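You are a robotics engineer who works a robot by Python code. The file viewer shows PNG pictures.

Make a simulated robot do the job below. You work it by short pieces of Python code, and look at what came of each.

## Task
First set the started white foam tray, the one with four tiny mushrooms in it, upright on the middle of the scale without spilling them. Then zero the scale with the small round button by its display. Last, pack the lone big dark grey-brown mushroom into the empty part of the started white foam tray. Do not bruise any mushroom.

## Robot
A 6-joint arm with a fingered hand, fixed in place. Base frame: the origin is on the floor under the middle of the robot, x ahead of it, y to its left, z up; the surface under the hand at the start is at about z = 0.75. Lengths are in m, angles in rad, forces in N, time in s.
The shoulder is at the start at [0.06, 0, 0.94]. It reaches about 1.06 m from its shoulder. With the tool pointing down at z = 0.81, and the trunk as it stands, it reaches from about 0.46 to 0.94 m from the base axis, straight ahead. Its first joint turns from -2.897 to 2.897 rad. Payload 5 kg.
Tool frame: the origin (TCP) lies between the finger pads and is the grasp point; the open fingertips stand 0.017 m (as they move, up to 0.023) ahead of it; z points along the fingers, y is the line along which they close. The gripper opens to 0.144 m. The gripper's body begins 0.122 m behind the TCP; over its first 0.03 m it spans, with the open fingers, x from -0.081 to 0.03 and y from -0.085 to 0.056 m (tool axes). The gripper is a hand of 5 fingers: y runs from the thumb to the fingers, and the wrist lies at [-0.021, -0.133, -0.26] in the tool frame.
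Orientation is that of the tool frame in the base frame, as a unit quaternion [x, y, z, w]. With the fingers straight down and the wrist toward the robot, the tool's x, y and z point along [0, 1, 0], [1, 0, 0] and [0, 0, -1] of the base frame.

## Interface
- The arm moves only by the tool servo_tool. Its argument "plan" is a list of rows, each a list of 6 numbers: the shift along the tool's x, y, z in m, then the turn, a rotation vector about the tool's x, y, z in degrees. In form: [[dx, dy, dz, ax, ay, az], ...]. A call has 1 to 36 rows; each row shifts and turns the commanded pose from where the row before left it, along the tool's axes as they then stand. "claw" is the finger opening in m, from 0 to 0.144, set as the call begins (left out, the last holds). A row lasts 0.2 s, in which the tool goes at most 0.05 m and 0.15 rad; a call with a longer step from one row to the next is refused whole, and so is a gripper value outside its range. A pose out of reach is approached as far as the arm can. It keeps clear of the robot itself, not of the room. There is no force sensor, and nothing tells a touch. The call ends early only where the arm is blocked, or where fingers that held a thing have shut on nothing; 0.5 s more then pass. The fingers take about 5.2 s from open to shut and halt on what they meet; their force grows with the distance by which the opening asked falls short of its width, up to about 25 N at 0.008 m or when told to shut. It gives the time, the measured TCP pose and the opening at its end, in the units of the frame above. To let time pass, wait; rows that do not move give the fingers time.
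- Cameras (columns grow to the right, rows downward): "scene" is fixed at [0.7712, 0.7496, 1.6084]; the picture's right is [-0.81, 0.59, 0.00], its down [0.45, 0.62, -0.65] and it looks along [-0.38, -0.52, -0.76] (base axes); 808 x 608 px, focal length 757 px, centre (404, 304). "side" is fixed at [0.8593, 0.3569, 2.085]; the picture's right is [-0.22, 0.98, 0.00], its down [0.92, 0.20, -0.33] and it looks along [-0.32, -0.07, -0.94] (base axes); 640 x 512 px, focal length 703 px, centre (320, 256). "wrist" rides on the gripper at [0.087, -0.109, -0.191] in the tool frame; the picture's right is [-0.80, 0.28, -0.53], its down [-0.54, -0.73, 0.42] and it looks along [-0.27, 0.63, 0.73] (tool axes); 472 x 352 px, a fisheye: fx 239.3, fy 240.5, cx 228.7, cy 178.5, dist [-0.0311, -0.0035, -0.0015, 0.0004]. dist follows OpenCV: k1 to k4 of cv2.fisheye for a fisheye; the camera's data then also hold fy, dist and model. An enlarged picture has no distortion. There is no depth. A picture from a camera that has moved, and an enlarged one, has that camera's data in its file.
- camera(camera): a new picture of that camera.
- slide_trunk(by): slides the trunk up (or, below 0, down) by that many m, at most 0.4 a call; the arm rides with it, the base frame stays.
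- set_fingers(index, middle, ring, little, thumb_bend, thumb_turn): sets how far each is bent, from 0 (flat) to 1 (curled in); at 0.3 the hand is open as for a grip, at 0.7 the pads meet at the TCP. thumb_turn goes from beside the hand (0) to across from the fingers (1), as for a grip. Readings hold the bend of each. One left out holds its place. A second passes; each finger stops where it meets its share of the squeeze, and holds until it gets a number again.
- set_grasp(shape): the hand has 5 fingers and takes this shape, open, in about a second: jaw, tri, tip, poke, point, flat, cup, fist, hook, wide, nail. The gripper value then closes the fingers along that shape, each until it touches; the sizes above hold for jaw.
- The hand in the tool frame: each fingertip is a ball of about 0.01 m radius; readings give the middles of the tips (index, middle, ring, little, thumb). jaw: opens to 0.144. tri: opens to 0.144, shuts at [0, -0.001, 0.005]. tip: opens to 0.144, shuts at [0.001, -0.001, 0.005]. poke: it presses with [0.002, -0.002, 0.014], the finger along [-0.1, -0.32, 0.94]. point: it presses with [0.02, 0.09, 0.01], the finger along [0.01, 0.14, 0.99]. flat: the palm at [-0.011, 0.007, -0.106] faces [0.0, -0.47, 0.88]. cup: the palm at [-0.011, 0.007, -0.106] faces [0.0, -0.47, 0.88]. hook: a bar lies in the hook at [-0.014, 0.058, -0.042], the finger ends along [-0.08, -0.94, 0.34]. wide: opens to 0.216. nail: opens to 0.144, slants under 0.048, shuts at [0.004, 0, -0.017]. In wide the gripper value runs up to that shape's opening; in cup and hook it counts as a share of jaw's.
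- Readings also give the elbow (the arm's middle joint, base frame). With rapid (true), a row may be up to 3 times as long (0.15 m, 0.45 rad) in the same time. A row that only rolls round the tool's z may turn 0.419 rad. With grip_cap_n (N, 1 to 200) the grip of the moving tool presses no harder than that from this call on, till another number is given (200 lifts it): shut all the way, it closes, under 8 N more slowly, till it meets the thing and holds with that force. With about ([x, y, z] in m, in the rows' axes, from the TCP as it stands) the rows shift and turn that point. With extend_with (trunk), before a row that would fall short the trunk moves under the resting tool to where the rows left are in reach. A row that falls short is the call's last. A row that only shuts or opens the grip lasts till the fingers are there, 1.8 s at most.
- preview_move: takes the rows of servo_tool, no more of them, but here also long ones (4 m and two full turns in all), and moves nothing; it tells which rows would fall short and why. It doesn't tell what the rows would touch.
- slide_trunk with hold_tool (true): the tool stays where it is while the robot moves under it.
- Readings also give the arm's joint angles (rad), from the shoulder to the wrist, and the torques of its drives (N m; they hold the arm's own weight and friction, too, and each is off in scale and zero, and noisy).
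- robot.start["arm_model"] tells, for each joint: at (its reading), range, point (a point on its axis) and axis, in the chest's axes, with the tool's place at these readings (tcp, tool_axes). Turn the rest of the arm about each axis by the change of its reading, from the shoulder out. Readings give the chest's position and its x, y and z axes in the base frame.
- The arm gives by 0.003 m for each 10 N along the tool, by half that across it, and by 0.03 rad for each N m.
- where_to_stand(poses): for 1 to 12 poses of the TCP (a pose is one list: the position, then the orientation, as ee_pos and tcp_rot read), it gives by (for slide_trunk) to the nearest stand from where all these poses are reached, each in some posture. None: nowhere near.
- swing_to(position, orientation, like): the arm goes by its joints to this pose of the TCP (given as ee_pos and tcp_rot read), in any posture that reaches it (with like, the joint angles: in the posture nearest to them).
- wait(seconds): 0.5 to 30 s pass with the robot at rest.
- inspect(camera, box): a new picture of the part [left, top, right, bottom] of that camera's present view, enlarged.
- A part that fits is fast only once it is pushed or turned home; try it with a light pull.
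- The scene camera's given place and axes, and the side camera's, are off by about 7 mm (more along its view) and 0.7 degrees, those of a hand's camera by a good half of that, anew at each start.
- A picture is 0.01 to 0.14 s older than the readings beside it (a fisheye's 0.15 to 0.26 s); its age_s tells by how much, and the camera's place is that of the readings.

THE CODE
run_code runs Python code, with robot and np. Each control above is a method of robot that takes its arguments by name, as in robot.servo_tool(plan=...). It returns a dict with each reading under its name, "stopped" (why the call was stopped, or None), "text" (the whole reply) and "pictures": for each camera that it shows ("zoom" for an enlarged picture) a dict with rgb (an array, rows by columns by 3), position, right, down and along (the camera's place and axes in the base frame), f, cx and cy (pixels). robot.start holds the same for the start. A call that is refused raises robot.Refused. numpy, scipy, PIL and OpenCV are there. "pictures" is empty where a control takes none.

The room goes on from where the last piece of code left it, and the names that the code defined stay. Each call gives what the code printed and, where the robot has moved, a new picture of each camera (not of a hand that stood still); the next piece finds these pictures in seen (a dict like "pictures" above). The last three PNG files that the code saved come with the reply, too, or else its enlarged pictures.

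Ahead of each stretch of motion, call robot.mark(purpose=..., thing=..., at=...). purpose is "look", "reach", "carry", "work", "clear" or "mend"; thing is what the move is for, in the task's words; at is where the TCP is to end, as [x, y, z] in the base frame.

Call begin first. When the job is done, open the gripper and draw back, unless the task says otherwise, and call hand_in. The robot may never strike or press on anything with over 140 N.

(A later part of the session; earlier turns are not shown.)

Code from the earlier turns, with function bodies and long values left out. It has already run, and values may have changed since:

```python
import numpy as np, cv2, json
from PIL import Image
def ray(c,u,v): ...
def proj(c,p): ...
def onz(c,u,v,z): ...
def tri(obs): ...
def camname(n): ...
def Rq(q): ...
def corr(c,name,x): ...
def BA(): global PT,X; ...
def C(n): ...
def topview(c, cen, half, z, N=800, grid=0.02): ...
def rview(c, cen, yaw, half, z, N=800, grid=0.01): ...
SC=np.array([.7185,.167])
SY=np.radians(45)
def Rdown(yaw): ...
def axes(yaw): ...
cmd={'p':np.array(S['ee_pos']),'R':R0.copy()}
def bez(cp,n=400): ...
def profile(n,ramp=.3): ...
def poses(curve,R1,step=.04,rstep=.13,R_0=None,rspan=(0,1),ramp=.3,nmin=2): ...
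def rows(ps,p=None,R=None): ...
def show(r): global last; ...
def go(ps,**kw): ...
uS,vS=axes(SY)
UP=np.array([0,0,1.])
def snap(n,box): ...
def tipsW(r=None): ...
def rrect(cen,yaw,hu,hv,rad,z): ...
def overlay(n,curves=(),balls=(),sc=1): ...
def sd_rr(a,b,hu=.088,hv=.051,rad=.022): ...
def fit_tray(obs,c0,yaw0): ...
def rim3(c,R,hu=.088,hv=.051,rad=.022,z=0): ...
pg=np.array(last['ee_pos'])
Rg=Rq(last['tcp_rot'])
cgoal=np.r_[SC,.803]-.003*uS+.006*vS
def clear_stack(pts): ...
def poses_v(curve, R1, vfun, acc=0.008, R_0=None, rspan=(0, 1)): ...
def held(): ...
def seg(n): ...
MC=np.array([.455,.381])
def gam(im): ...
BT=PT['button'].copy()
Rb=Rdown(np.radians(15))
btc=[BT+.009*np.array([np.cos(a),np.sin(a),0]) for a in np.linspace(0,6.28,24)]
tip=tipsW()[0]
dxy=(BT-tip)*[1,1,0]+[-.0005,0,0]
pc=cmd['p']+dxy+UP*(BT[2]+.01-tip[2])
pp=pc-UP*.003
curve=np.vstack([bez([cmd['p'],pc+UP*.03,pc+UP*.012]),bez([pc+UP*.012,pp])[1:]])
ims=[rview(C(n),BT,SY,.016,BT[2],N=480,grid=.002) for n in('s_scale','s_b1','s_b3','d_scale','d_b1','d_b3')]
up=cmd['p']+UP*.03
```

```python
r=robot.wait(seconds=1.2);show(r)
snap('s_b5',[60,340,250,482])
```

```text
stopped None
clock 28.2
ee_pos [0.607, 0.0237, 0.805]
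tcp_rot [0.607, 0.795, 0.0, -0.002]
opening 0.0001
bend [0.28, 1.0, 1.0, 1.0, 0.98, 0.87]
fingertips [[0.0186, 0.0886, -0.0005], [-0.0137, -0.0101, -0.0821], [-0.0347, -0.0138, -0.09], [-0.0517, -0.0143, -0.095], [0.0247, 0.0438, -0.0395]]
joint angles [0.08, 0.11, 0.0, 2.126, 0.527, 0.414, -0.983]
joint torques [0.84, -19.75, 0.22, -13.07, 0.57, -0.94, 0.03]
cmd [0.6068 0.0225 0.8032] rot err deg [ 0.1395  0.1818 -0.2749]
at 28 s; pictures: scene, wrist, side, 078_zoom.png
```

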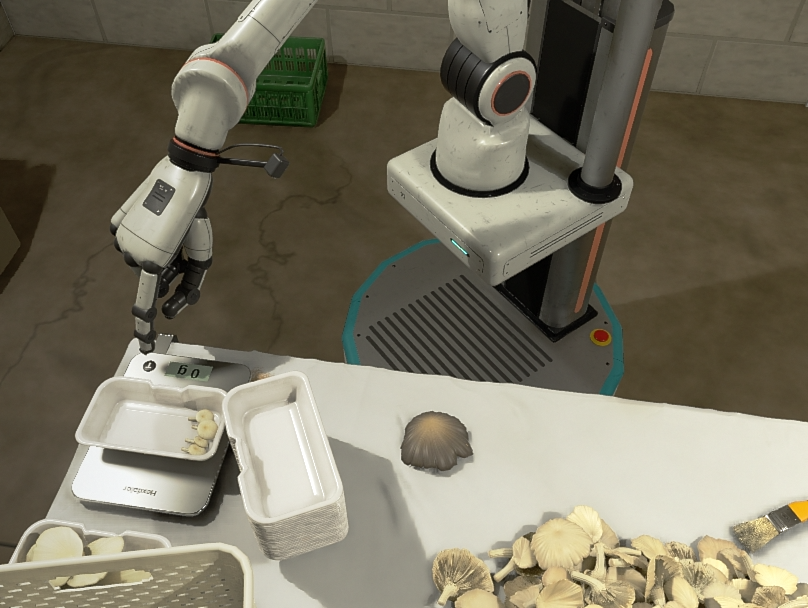

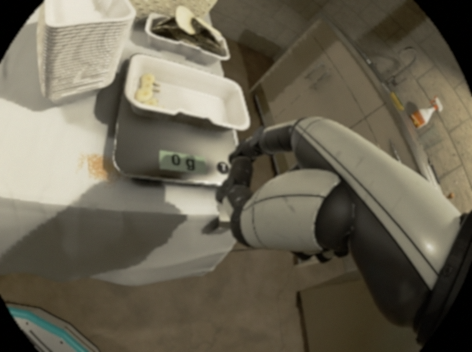

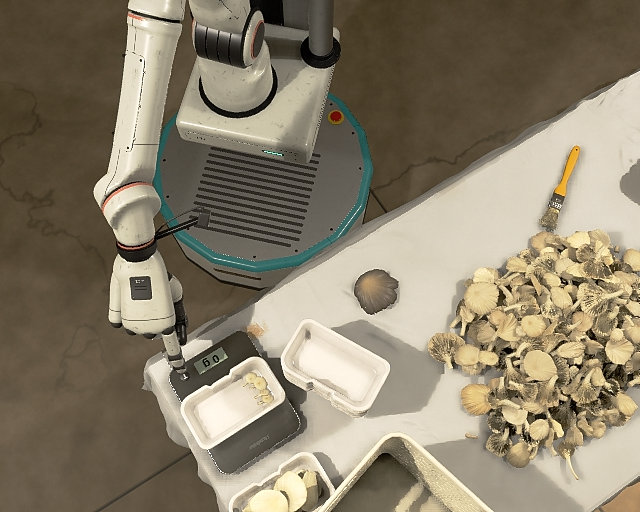

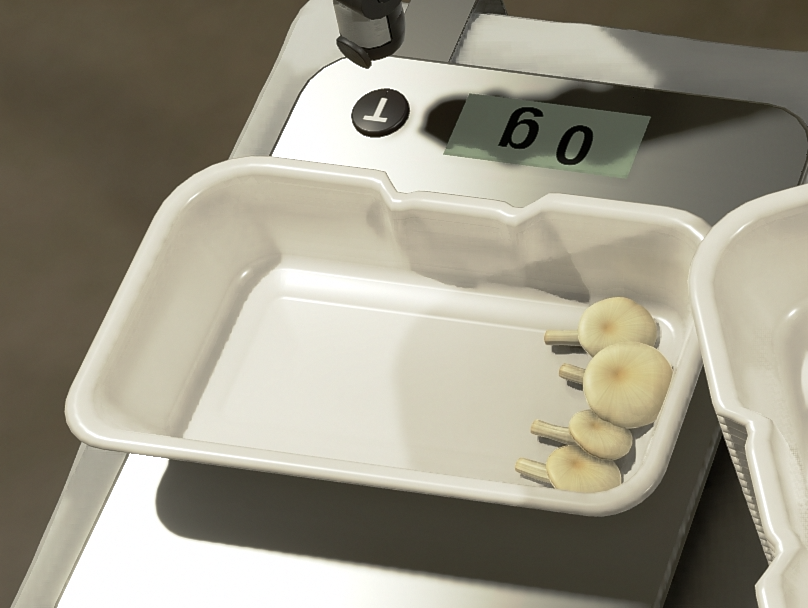

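```python
snap('d_b5',[170,350,300,454]);snap('w_b5',[115,35,265,155])
ims=[rview(C(n),cgoal,SY,.1,z,N=640)[110:530] for z in(.805,.773) for n in('s_b5','d_b5','w_b5')]
Image.fromarray(np.vstack([np.hstack(ims[:3]),np.hstack(ims[3:])])).save('a.png')
Image.fromarray(overlay('d_b5',sc=2)).save('b.png');Image.fromarray(overlay('w_b5',sc=2)).save('c.png')
```

```text
at 28 s; pictures: a.png, b.png, c.png
```

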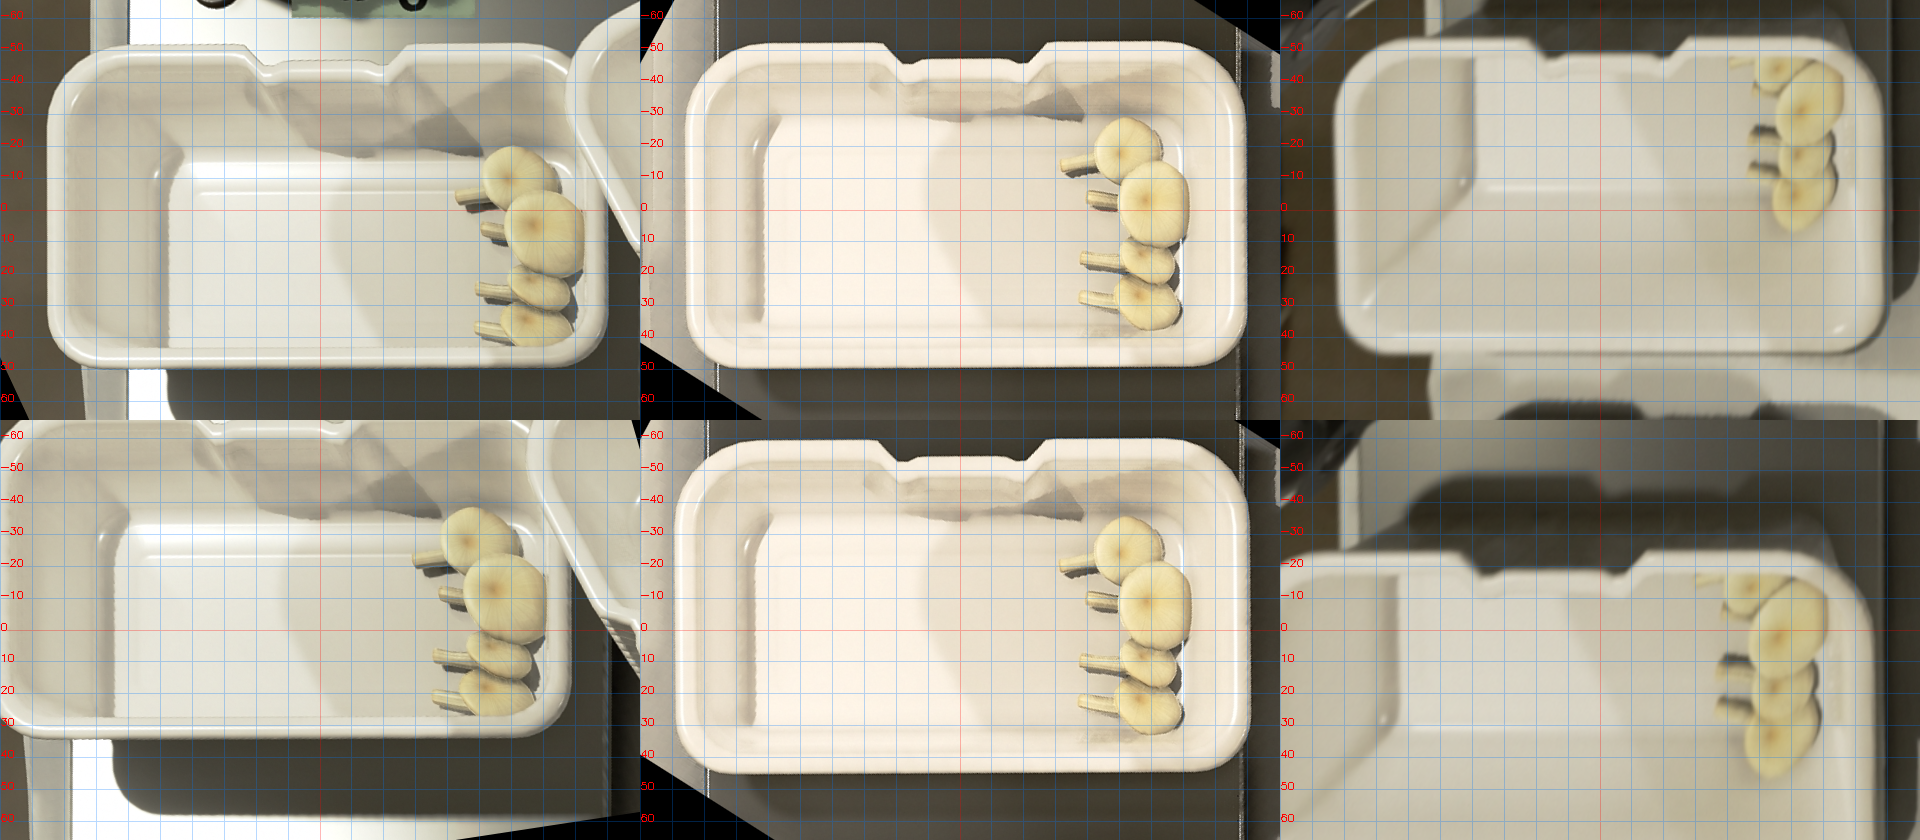

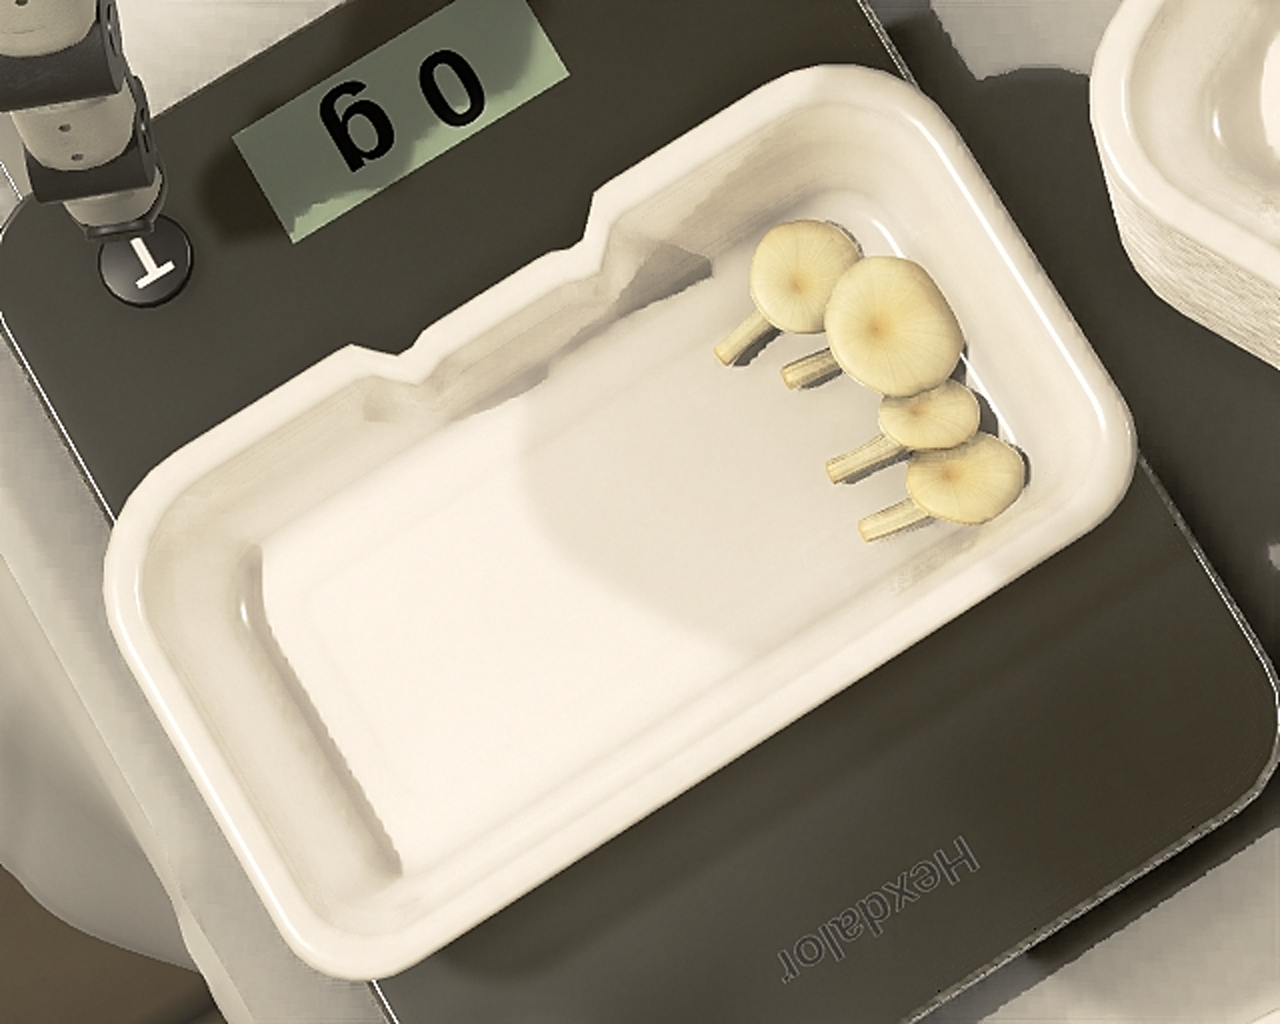

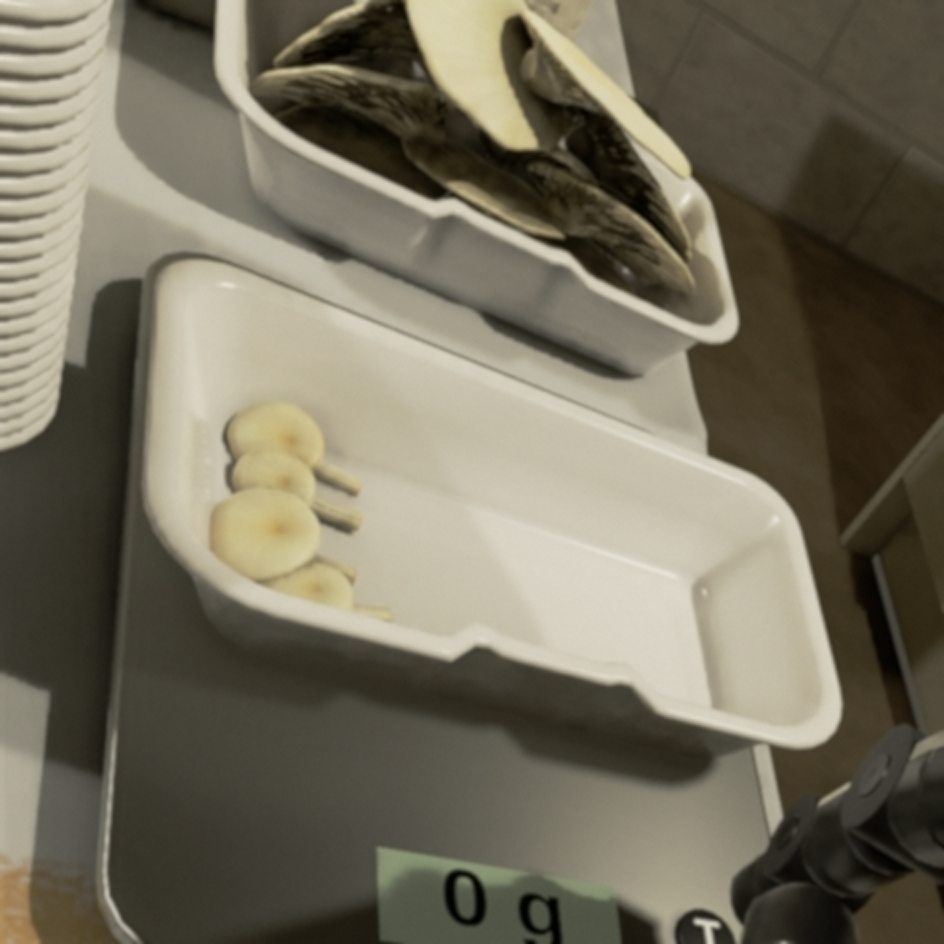

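```python
def intool(p): return Rg.T@(p-pg)
for nm,o in{'ringPIP':[('s_t3a',430,312),('d_t3a',430,300)],'littlePIP':[('s_t3a',318,215),('d_t3a',337,267)],'midDIP':[('s_t3',342,440),('d_t3a',565,412)],'midPIP':[('s_t3b',22,440),('d_t3a',628,400)]}.items():
    p,e=tri([(C(n),a,b) for n,a,b in o]);print(nm,intool(p),e)
# edge points of the mushroom (scene, side) at 2x
E={'tip':((1246,770),(903,418)),'lobe':((1053,903),(889,553)),'notch':((1047,793),(846,495)),'crk1':((812,930),(798,662)),'crk2':((642,918),(708,715)),'crk3':((492,885),(614,765)),'left':((367,708),(461,718)),'conc':((1189,612),(803,341)),'near':((808,268),(491,310)),'r1':((1137,414),(704,257))}
for k,(a,b) in E.items():
    p,e=tri([(C('s_m2'),a[0]/2,a[1]/2),(C('d_m2'),b[0]/2,b[1]/2)]);q=p-np.r_[MC,0];print(k,np.round([q@uS*1e3,q@vS*1e3],1),round(p[2],4),e)
Rm=Rdown(np.radians(-64))
GM=np.r_[MC,.768]-.003*vS+.006*uS
Rm2=Rdown(np.radians(-53))
print(robot.preview_move(plan=rows([(np.array([.5,.2,.87]),Rdown(np.radians(-35))),(GM+UP*.05,Rm),(GM,Rm),(GM+UP*.17,Rm),(cgoal+UP*.14,Rm2),(cgoal-UP*.012-.012*uS,Rm2)]))['text'])
```

```text
ringPIP [-0.0555  0.0314 -0.0613] [0.0004, 0.0004]
littlePIP [-0.0731  0.014  -0.0625] [0.0021, 0.0021]
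midDIP [-0.024   0.0643 -0.0149] [0.0007, 0.0007]
midPIP [-0.0255  0.0764 -0.0533] [0.0005, 0.0005]
tip [50.8  6.6] 0.756 [0.0015, 0.0015]
lobe [33.7 25.9] 0.7598 [0.0002, 0.0002]
notch [32.1 14.9] 0.7631 [0.0003, 0.0003]
crk1 [ 9.9 33.8] 0.7623 [0.0001, 0.0001]
crk2 [-7.2 33.2] 0.7595 [0.0007, 0.0007]
crk3 [-23.6  31. ] 0.7571 [0.0, 0.0]
left [-39.7  10.6] 0.7535 [0.0002, 0.0002]
conc [ 44.  -13.1] 0.754 [0.0004, 0.0004]
near [  0.1 -41.8] 0.7664 [0.0003, 0.0003]
r1 [ 36.4 -32.2] 0.7611 [0.0001, 0.0001]
every row is in reach
fingertips at the last pose, as now bent (base frame): [[0.802, 0.102, 0.791], [0.716, 0.16, 0.874], [0.697, 0.151, 0.881], [0.683, 0.14, 0.887], [0.779, 0.141, 0.831]]
at 28 s; pictures: scene, wrist, side
```

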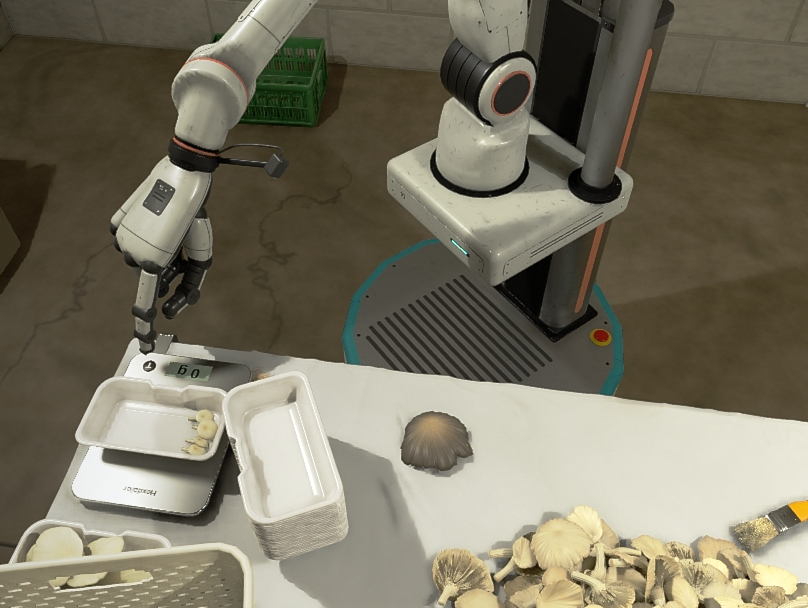

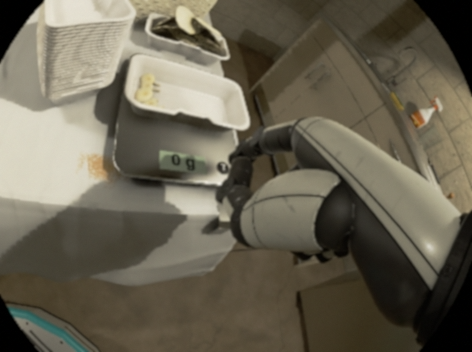

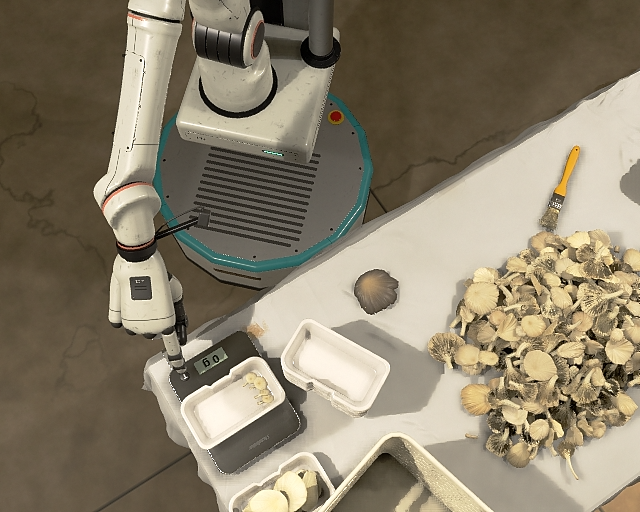

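```python
handpts=[np.array([x,y,z]) for x in(-.026,.026) for y,z in[(.093,.017),(.103,-.015),(.103,-.055),(.06,-.11),(-.094,.014),(-.094,-.03),(-.085,-.122)]]+[np.array(a) for a in[(-.082,.04,-.05),(-.082,.056,-.12),(-.082,-.06,-.15),(.1,-.12,-.17)]]
cmd['p']=cmd['p']+[0,.001,.0015]
p0=cmd['p'];HM=GM+UP*.03
def uvz(u,v,z): return np.r_[SC,z]+u*uS+v*vS
curve=bez([p0,uvz(.0,-.19,.87),uvz(.26,-.2,.89),HM+UP*.07,HM])
ps4=poses_v(curve,Rm,lambda p,l,Lt:.034,acc=.01,rspan=(0,.97))
for (p,R),rw in zip(ps4,rows(ps4)):
    W=[p+R@h for h in handpts]
    print(p,round(clear_stack(W),3),np.round([(W[0]-cgoal)@uS,(W[7]-cgoal)@vS,W[0][2]],3),round(np.radians(np.linalg.norm(rw[3:])),3))
print(robot.preview_move(plan=rows(ps4))['text'])
```

```text
[0.6046 0.0247 0.8098] 0.18 [-0.089 -0.095  0.793] 0.049
[0.5964 0.0305 0.8213] 0.179 [-0.083 -0.099  0.804] 0.062
[0.5808 0.0443 0.8345] 0.169 [-0.067 -0.103  0.817] 0.074
[0.5599 0.0661 0.8464] 0.153 [-0.041 -0.106  0.829] 0.084
[0.5395 0.0908 0.8549] 0.136 [-0.013 -0.107  0.838] 0.092
[0.5203 0.1172 0.861 ] 0.122 [ 0.016 -0.108  0.844] 0.097
[0.5027 0.145  0.8652] 0.109 [ 0.046 -0.108  0.848] 0.102
[0.4869 0.1741 0.8677] 0.094 [ 0.076 -0.106  0.851] 0.104
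[0.4731 0.2042 0.8684] 0.079 [ 0.106 -0.103  0.851] 0.104
[0.4616 0.2353 0.8674] 0.062 [ 0.137 -0.097  0.85 ] 0.103
[0.4526 0.2671 0.8643] 0.05 [ 0.167 -0.09   0.847] 0.1
[0.4466 0.2992 0.8587] 0.039 [ 0.196 -0.081  0.842] 0.095
[0.4438 0.3309 0.8495] 0.037 [ 0.223 -0.068  0.833] 0.088
[0.4447 0.3599 0.8351] 0.042 [ 0.246 -0.055  0.818] 0.079
[0.4472 0.3773 0.8178] 0.047 [ 0.26  -0.047  0.801] 0.068
[0.4485 0.3827 0.8037] 0.05 [ 0.266 -0.048  0.787] 0.056
[0.4486 0.3831 0.798 ] 0.052 [ 0.267 -0.05   0.781] 0.022
every row is in reach
fingertips at the last pose, as now bent (base frame): [[0.503, 0.31, 0.798], [0.43, 0.384, 0.881], [0.41, 0.378, 0.888], [0.394, 0.37, 0.894], [0.489, 0.352, 0.837]]
at 28 s; pictures: scene, wrist, side
```

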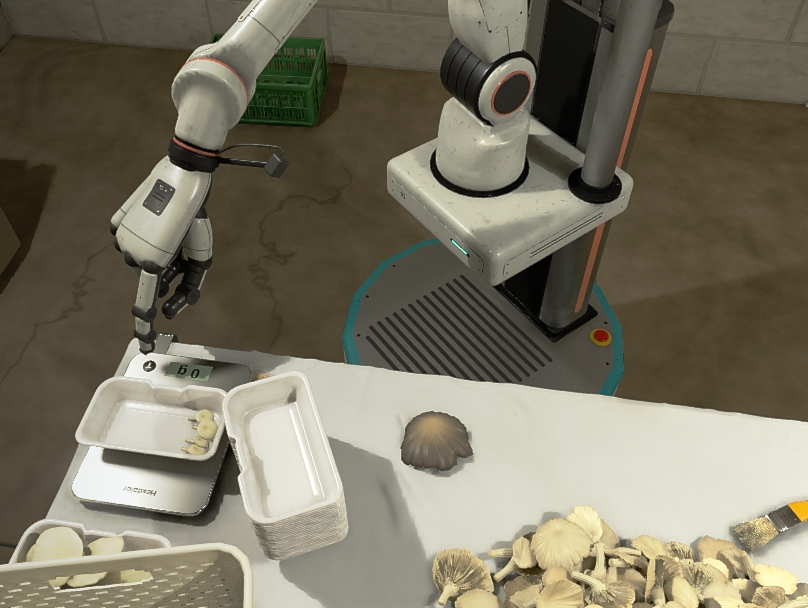

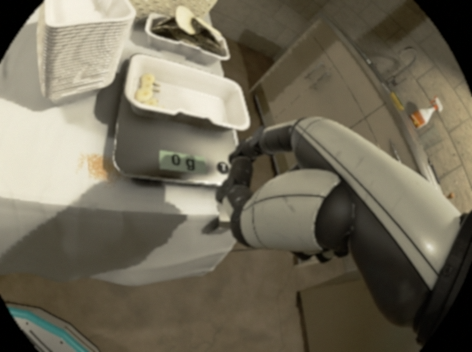

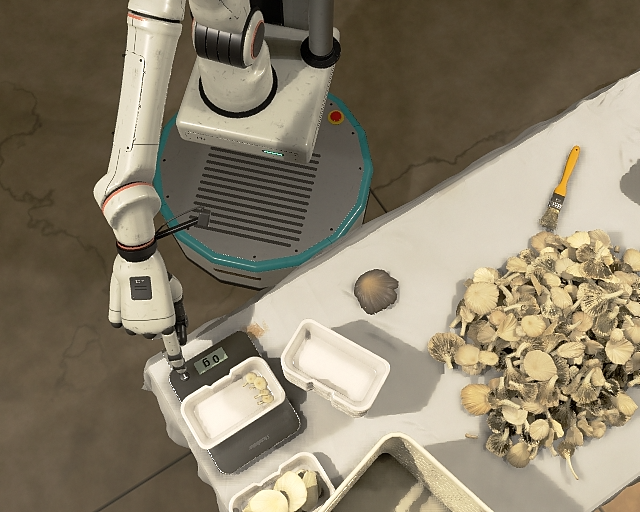

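```python
robot.mark(purpose='reach',thing='big dark grey-brown mushroom',at=GM.tolist())
r=robot.set_grasp(shape='tri');show(r)
r=go(ps4,claw=0.108)
def uvm(p): q=p-np.r_[MC,0];return np.round([q@uS*1e3,q@vS*1e3,p[2]*1e3],1)
print([uvm(t) for t in tipsW()])
OL=[(-5,-42.5,766),(6,-42.5,766),(15,-42,765),(24,-39.5,763),(30,-37,762),(36.5,-32,761),(40,-27,759),(43,-19,757),(44,-13,754),(50,3,754),(50,7,756),(45,14,758),(32,15,763),(33.7,26,760),(28,33,760),(17,37.5,760),(10,34,762),(0,37.5,760),(-10,37,757),(-24,34,755),(-31,32,752),(-37,26,751),(-39.7,10.6,753.5),(-38,-8,757),(-37,-18,759),(-31,-29,762),(-22,-37,764),(-14,-41,765)]
ol=[np.r_[MC,z/1e3]+a/1e3*uS+b/1e3*vS for a,b,z in OL]
T3=lambda:[tipsW()[i] for i in(0,1,4)]
snap('w_g1',[130,150,300,320]);snap('s_g1',[350,370,530,505]);snap('d_g1',[320,245,440,341])
Image.fromarray(gam(overlay('w_g1',[ol],T3(),2))).save('a.png')
Image.fromarray(gam(np.hstack([overlay('s_g1',[ol],T3()),cv2.resize(overlay('d_g1',[ol],T3()),(760,608))]))).save('b.png')
```

```text
stopped None
clock 29.1
ee_pos [0.607, 0.0237, 0.8049]
tcp_rot [0.607, 0.795, 0.0, -0.002]
opening 0.1377
bend [0.3, 0.32, 0.96, 0.97, 0.32, 0.97]
fingertips [[0.0118, 0.0814, 0.0047], [-0.0129, 0.0783, 0.0061], [-0.0343, -0.0109, -0.0795], [-0.052, -0.0119, -0.0885], [0.0017, -0.0771, 0.0047]]
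joint angles [0.08, 0.11, 0.0, 2.124, 0.527, 0.414, -0.984]
joint torques [0.91, -20.23, 0.2, -13.04, 0.53, -0.98, 0.03]
cmd [0.6068 0.0235 0.8047] rot err deg [ 0.1395  0.1818 -0.2749]
17 rows
stopped None
clock 33.1
ee_pos [0.447, 0.3803, 0.7992]
tcp_rot [0.974, 0.225, 0.001, -0.001]
opening 0.1097
bend [0.4, 0.4, 0.95, 0.96, 0.39, 0.99]
fingertips [[0.0118, 0.0631, 0.0062], [-0.0119, 0.064, 0.0061], [-0.0344, -0.0099, -0.0792], [-0.0513, -0.0115, -0.088], [-0.0006, -0.0653, 0.0053]]
joint angles [-1.009, 0.499, 0.0, 1.593, -1.073, 1.735, 1.775]
joint torques [0.56, -26.52, 0.38, -10.72, -1.92, 0.43, 0.02]
cmd [0.4486 0.3831 0.798 ] rot err deg [ 0.0859  0.1375 -0.015 ]
[array([-58.3, -15.5, 792.9]), array([-51.5, -38.2, 793. ]), array([ 25.7, -35.7, 878.3]), array([ 32.7, -51.2, 887.1]), array([ 67.1,  14.5, 794. ])]
at 33 s; pictures: scene, wrist, side, a.png, b.png
```

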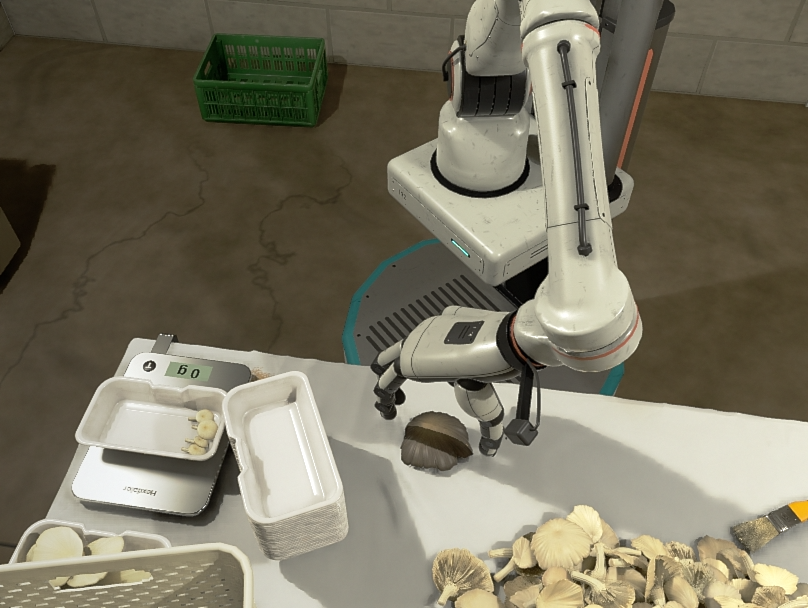

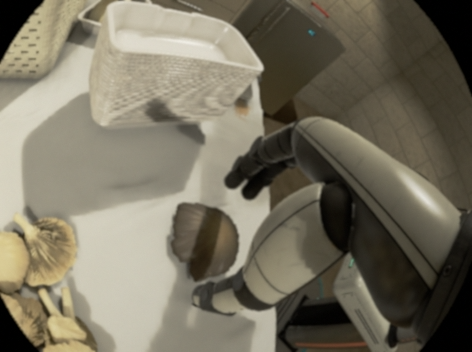

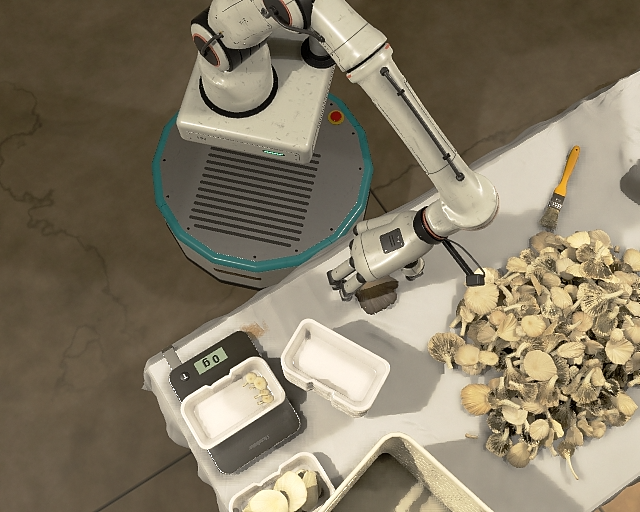

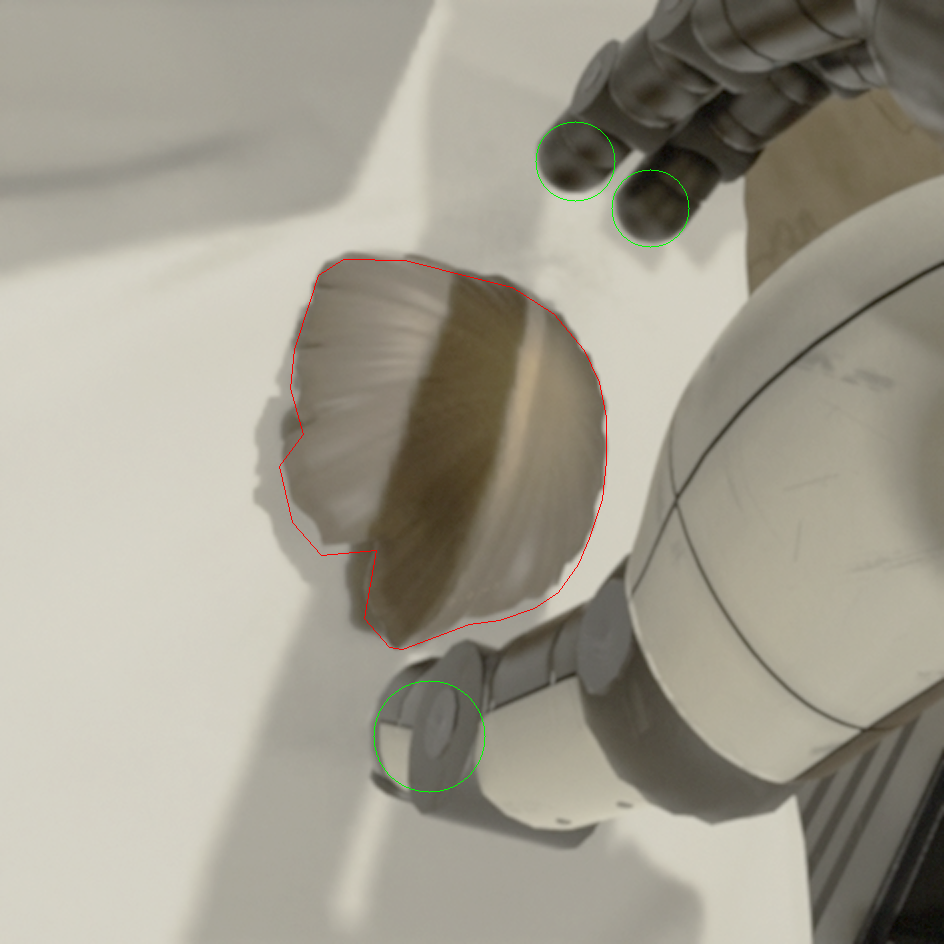

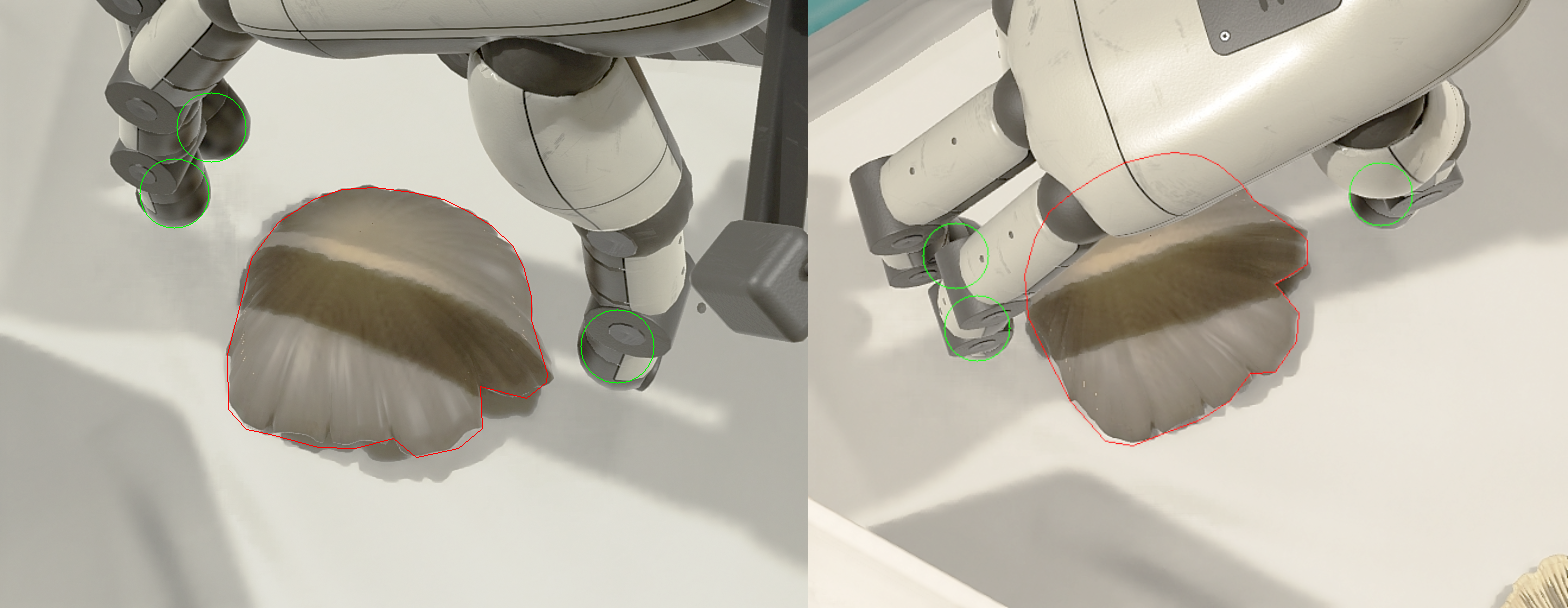

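```python
off=np.array(last['ee_pos'])-cmd['p'];cmd['p']=cmd['p']+off
tq0=np.array(last['joint torques'])
tgt=np.r_[(cmd['p']+.004*Rm[:,0])[:2],.7678]
r=go(poses_v(bez([cmd['p'],tgt+UP*.018,tgt]),Rm,lambda p,l,Lt:.012 if Lt-l>.006 else .004,acc=.01))
print([uvm(t) for t in T3()],np.array(last['joint torques'])-tq0)
snap('w_g2',[130,150,300,320]);snap('s_g2',[365,385,505,490]);snap('d_g2',[320,245,430,333])
Image.fromarray(gam(overlay('w_g2',[ol],T3(),2))).save('a.png')
Image.fromarray(gam(overlay('s_g2',[],[],2))).save('b.png')
Image.fromarray(gam(overlay('d_g2',[],T3(),2))).save('c.png')
```

```text
5 rows
stopped None
clock 34.4
ee_pos [0.45, 0.3846, 0.7677]
tcp_rot [0.974, 0.226, 0.001, -0.001]
opening 0.1097
bend [0.4, 0.4, 0.95, 0.96, 0.39, 0.99]
fingertips [[0.0118, 0.0631, 0.0062], [-0.0119, 0.064, 0.0061], [-0.0344, -0.0099, -0.0792], [-0.0513, -0.0115, -0.088], [-0.0006, -0.0653, 0.0053]]
joint angles [-1.005, 0.546, 0.0, 1.604, -1.051, 1.667, 1.831]
joint torques [0.43, -26.26, 0.21, -10.51, -1.94, 0.67, 0.02]
cmd [0.4506 0.3821 0.7678] rot err deg [ 0.0859  0.1374 -0.1267]
[array([-57.4, -10.2, 761.4]), array([-50.6, -32.9, 761.5]), array([ 68.1,  19.6, 762.5])] [-0.13  0.26 -0.17  0.21 -0.02  0.24  0.  ]
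at 34 s; pictures: scene, wrist, side, a.png, b.png, c.png
```

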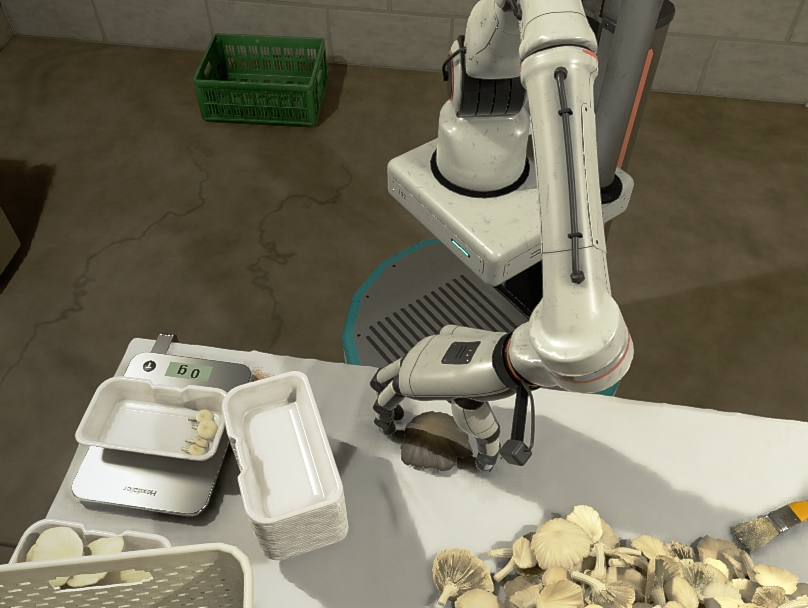

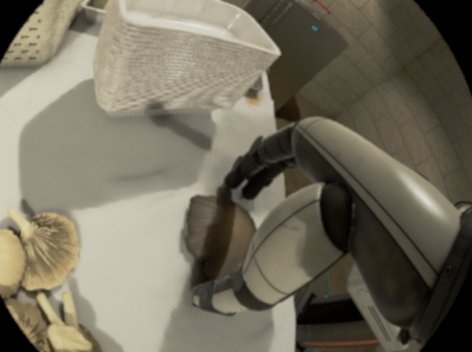

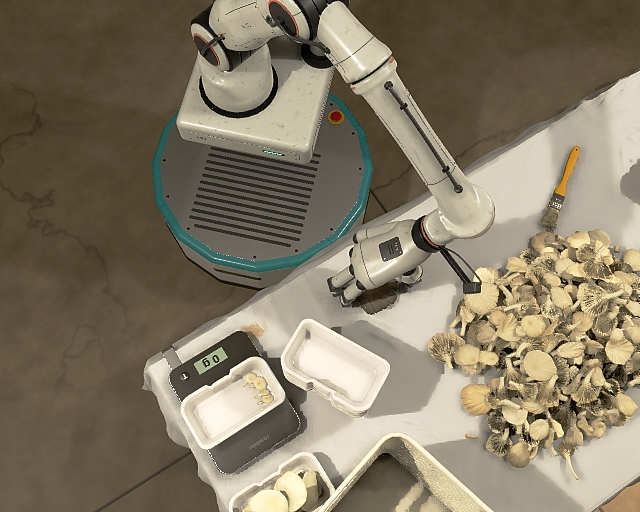

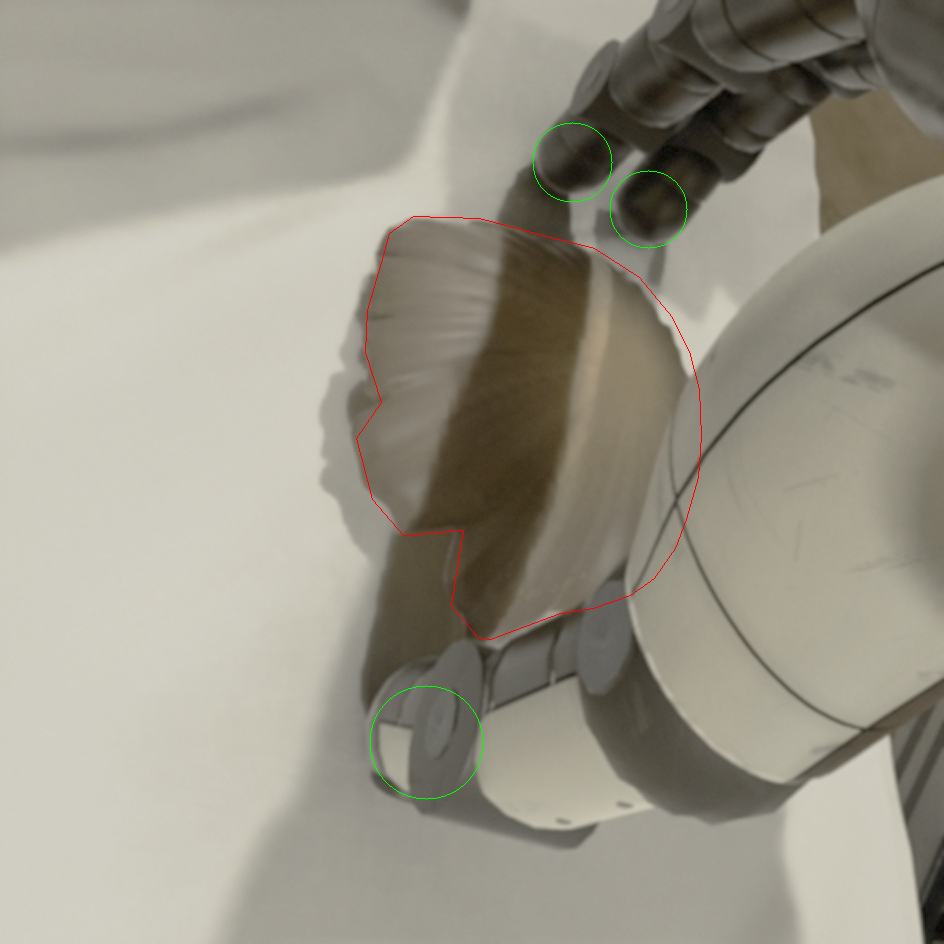

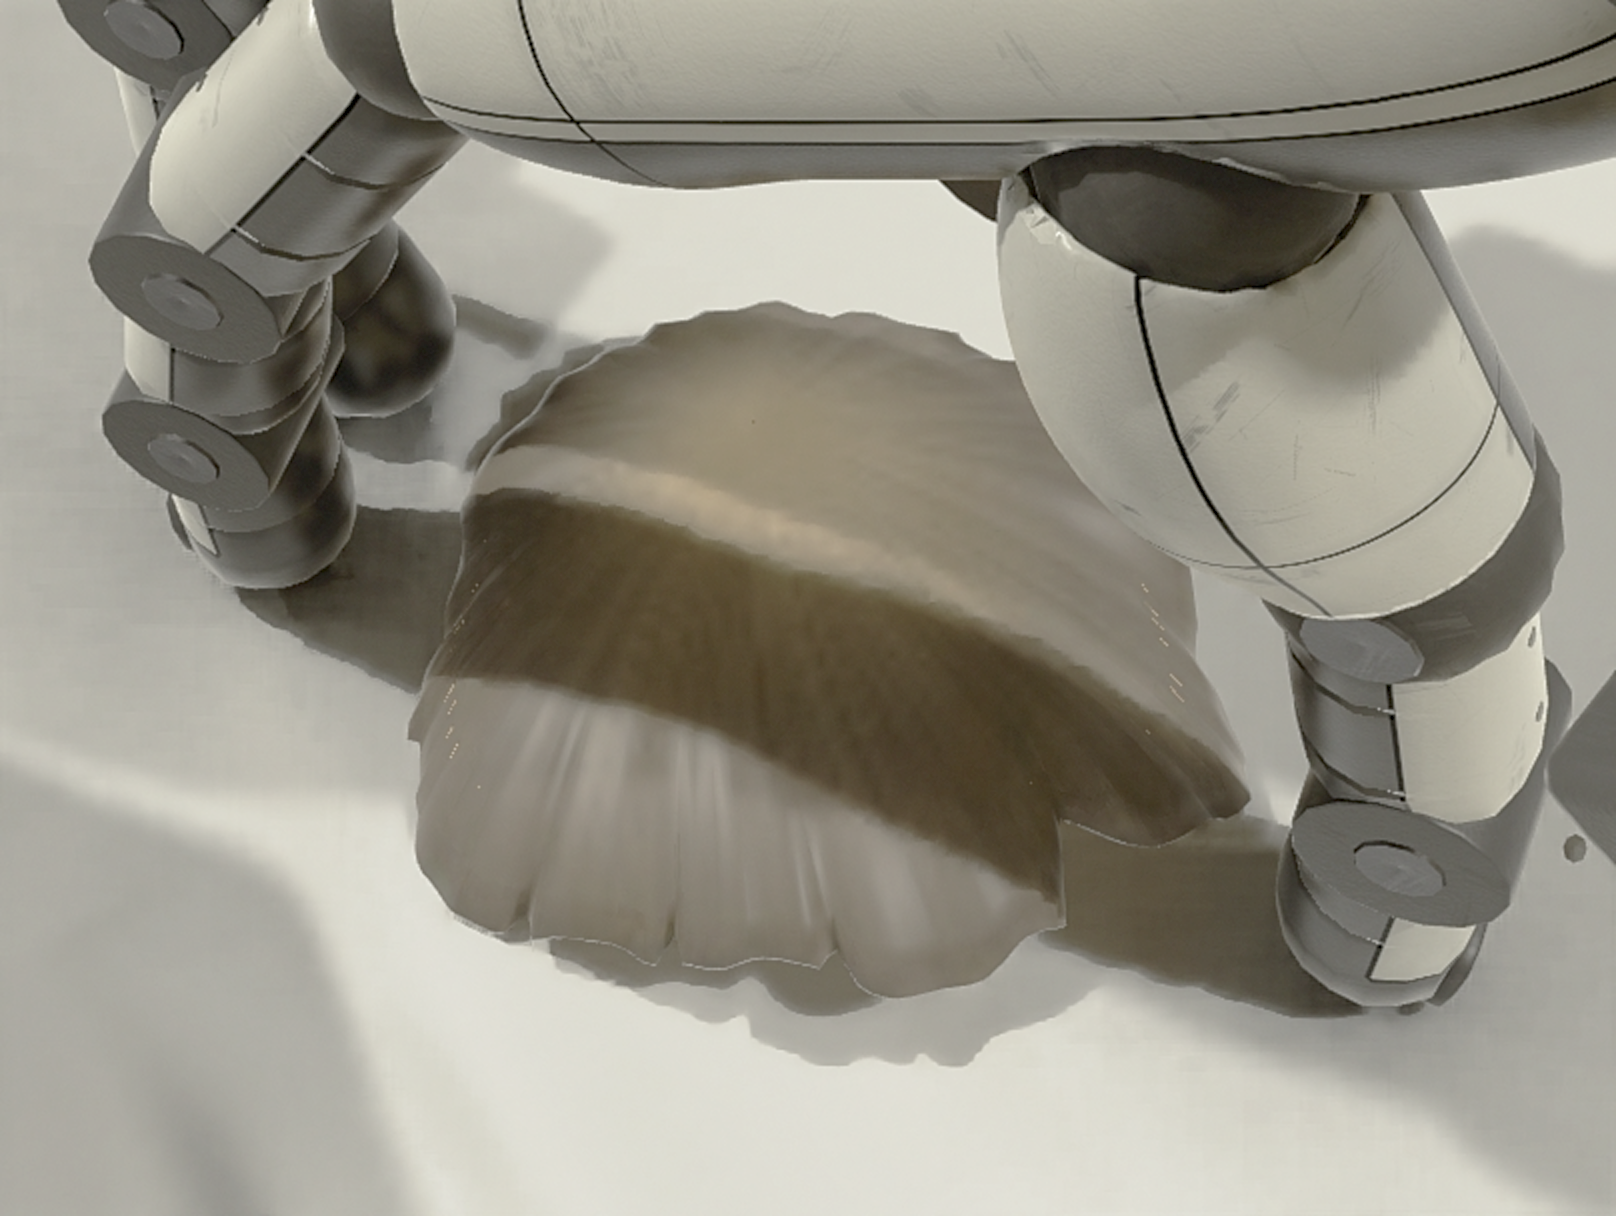

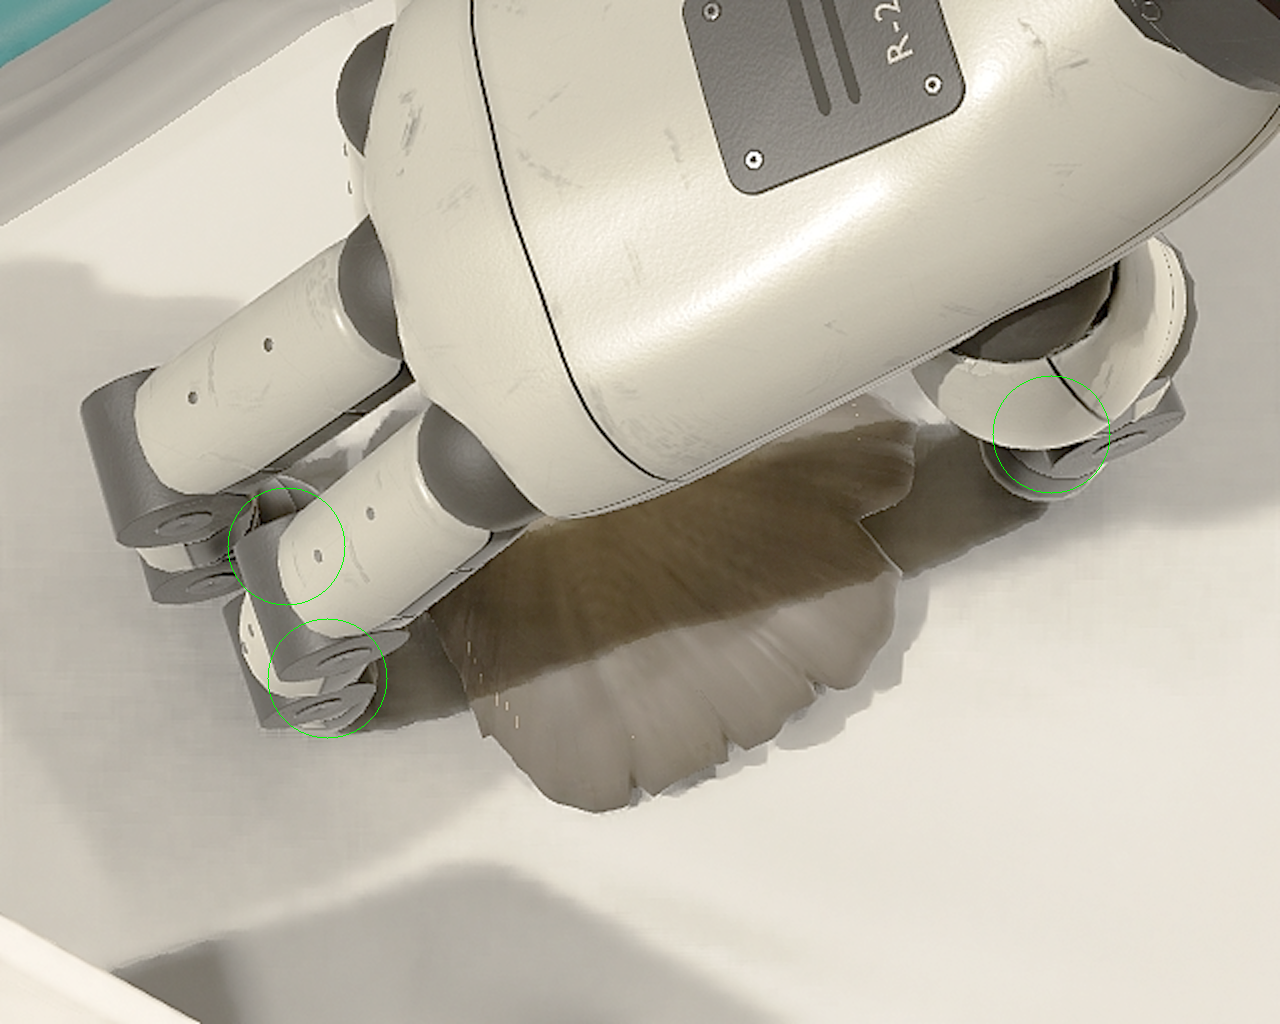

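```python
print('thumb',tri([(C('s_g2'),1376/2,907/2),(C('d_g2'),1045/2,437/2)]),T3()[2])
print('index',tri([(C('s_g2'),272/2,505/2),(C('w_g2'),574/2,157/2)]),T3()[0])
print('middle',tri([(C('s_g2'),372/2,333/2),(C('w_g2'),653/2,205/2)]),T3()[1])
# table height by photo-consistency of shadows
def patch(n,u0,u1,v0,v1,z):
    c=C(n);U,V=np.meshgrid(np.arange(u0,u1,.25)/1e3,np.arange(v0,v1,.25)/1e3)
    q=np.r_[MC,z]+U[...,None]*uS+V[...,None]*vS-c['position'];zz=q@c['along']
    a=c['cx']+c['f']*(q@c['right'])/zz;b=c['cy']+c.get('fy',c['f'])*(q@c['down'])/zz
    g=cv2.remap(c['rgb'].astype('f4').mean(2),a.astype('f4'),b.astype('f4'),cv2.INTER_LINEAR);g=cv2.GaussianBlur(g,(0,0),2);return (g-g.mean())/g.std()
for reg in[(-5,40,42,50),(36,58,29,45)]:
  for pr in[('s_g2','d_g2'),('s_g2','w_g2'),('d_g2','w_g2')]:
    zs=np.arange(.742,.76,.00025);sc_=[(patch(pr[0],*reg,z)*patch(pr[1],*reg,z)).mean() for z in zs];print(reg,pr,zs[np.argmax(sc_)],max(sc_))
for reg in[(-5,40,42,50),(36,58,20,45)]:
    zs=np.arange(.742,.76,.00025);sc_=[(patch('s_m2',*reg,z)*patch('d_m2',*reg,z)).mean() for z in zs];print(reg,zs[np.argmax(sc_)],max(sc_))
```

```text
thumb (array([0.4219, 0.4421, 0.7624]), [0.0004, 0.0004]) [0.4207 0.443  0.7625]
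index (array([0.4889, 0.3323, 0.7623]), [0.0003, 0.0003]) [0.4884 0.3332 0.7614]
middle (array([0.4675, 0.3217, 0.7637]), [0.0003, 0.0003]) [0.4675 0.3219 0.7615]
(-5, 40, 42, 50) ('s_g2', 'd_g2') 0.7522499999999989 0.9071007
(-5, 40, 42, 50) ('s_g2', 'w_g2') 0.7569999999999983 0.9050883
(-5, 40, 42, 50) ('d_g2', 'w_g2') 0.7474999999999994 0.77112097
(36, 58, 29, 45) ('s_g2', 'd_g2') 0.7534999999999987 0.9944443
(36, 58, 29, 45) ('s_g2', 'w_g2') 0.7562499999999984 0.99447495
(36, 58, 29, 45) ('d_g2', 'w_g2') 0.7527499999999988 0.9946903
(-5, 40, 42, 50) 0.7519999999999989 0.9404024
(36, 58, 20, 45) 0.7529999999999988 0.99482846
at 34 s; pictures: none, as the robot has not moved
```

```python
r=go([(cmd['p'],cmd['R'])],claw=0.0,grip_cap_n=2.5)
print([uvm(t) for t in T3()],np.array(last['joint torques'])-tq0)
snap('w_g3',[130,150,300,320]);snap('s_g3',[365,385,505,490]);snap('d_g3',[320,245,430,333])
Image.fromarray(gam(overlay('w_g3',[ol],T3(),2))).save('a.png')
Image.fromarray(gam(overlay('s_g3',[ol],T3(),2))).save('b.png')
Image.fromarray(gam(overlay('d_g3',[ol],T3(),2))).save('c.png')
```

```text
1 rows
stopped None
clock 37.2
ee_pos [0.4505, 0.3842, 0.7678]
tcp_rot [0.974, 0.226, 0.0, -0.002]
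opening 0.0769
bend [0.51, 0.49, 0.98, 0.99, 0.47, 1.0]
fingertips [[0.0124, 0.0441, 0.0063], [-0.0121, 0.0471, 0.0061], [-0.0356, -0.0085, -0.0835], [-0.0517, -0.0097, -0.0922], [0.0001, -0.0542, 0.0047]]
joint angles [-1.004, 0.546, 0.0, 1.604, -1.049, 1.665, 1.831]
joint torques [1.37, -25.55, 0.25, -9.81, -1.8, 0.59, 0.02]
cmd [0.4506 0.3821 0.7678] rot err deg [ 0.2233  0.0516 -0.1267]
[array([-40.3,  -3.4, 761.3]), array([-35.2, -27.6, 761.5]), array([ 56.7,  16.7, 763.3])] [ 0.81  0.97 -0.13  0.91  0.12  0.16  0.  ]
at 37 s; pictures: scene, wrist, side, a.png, b.png, c.png
```

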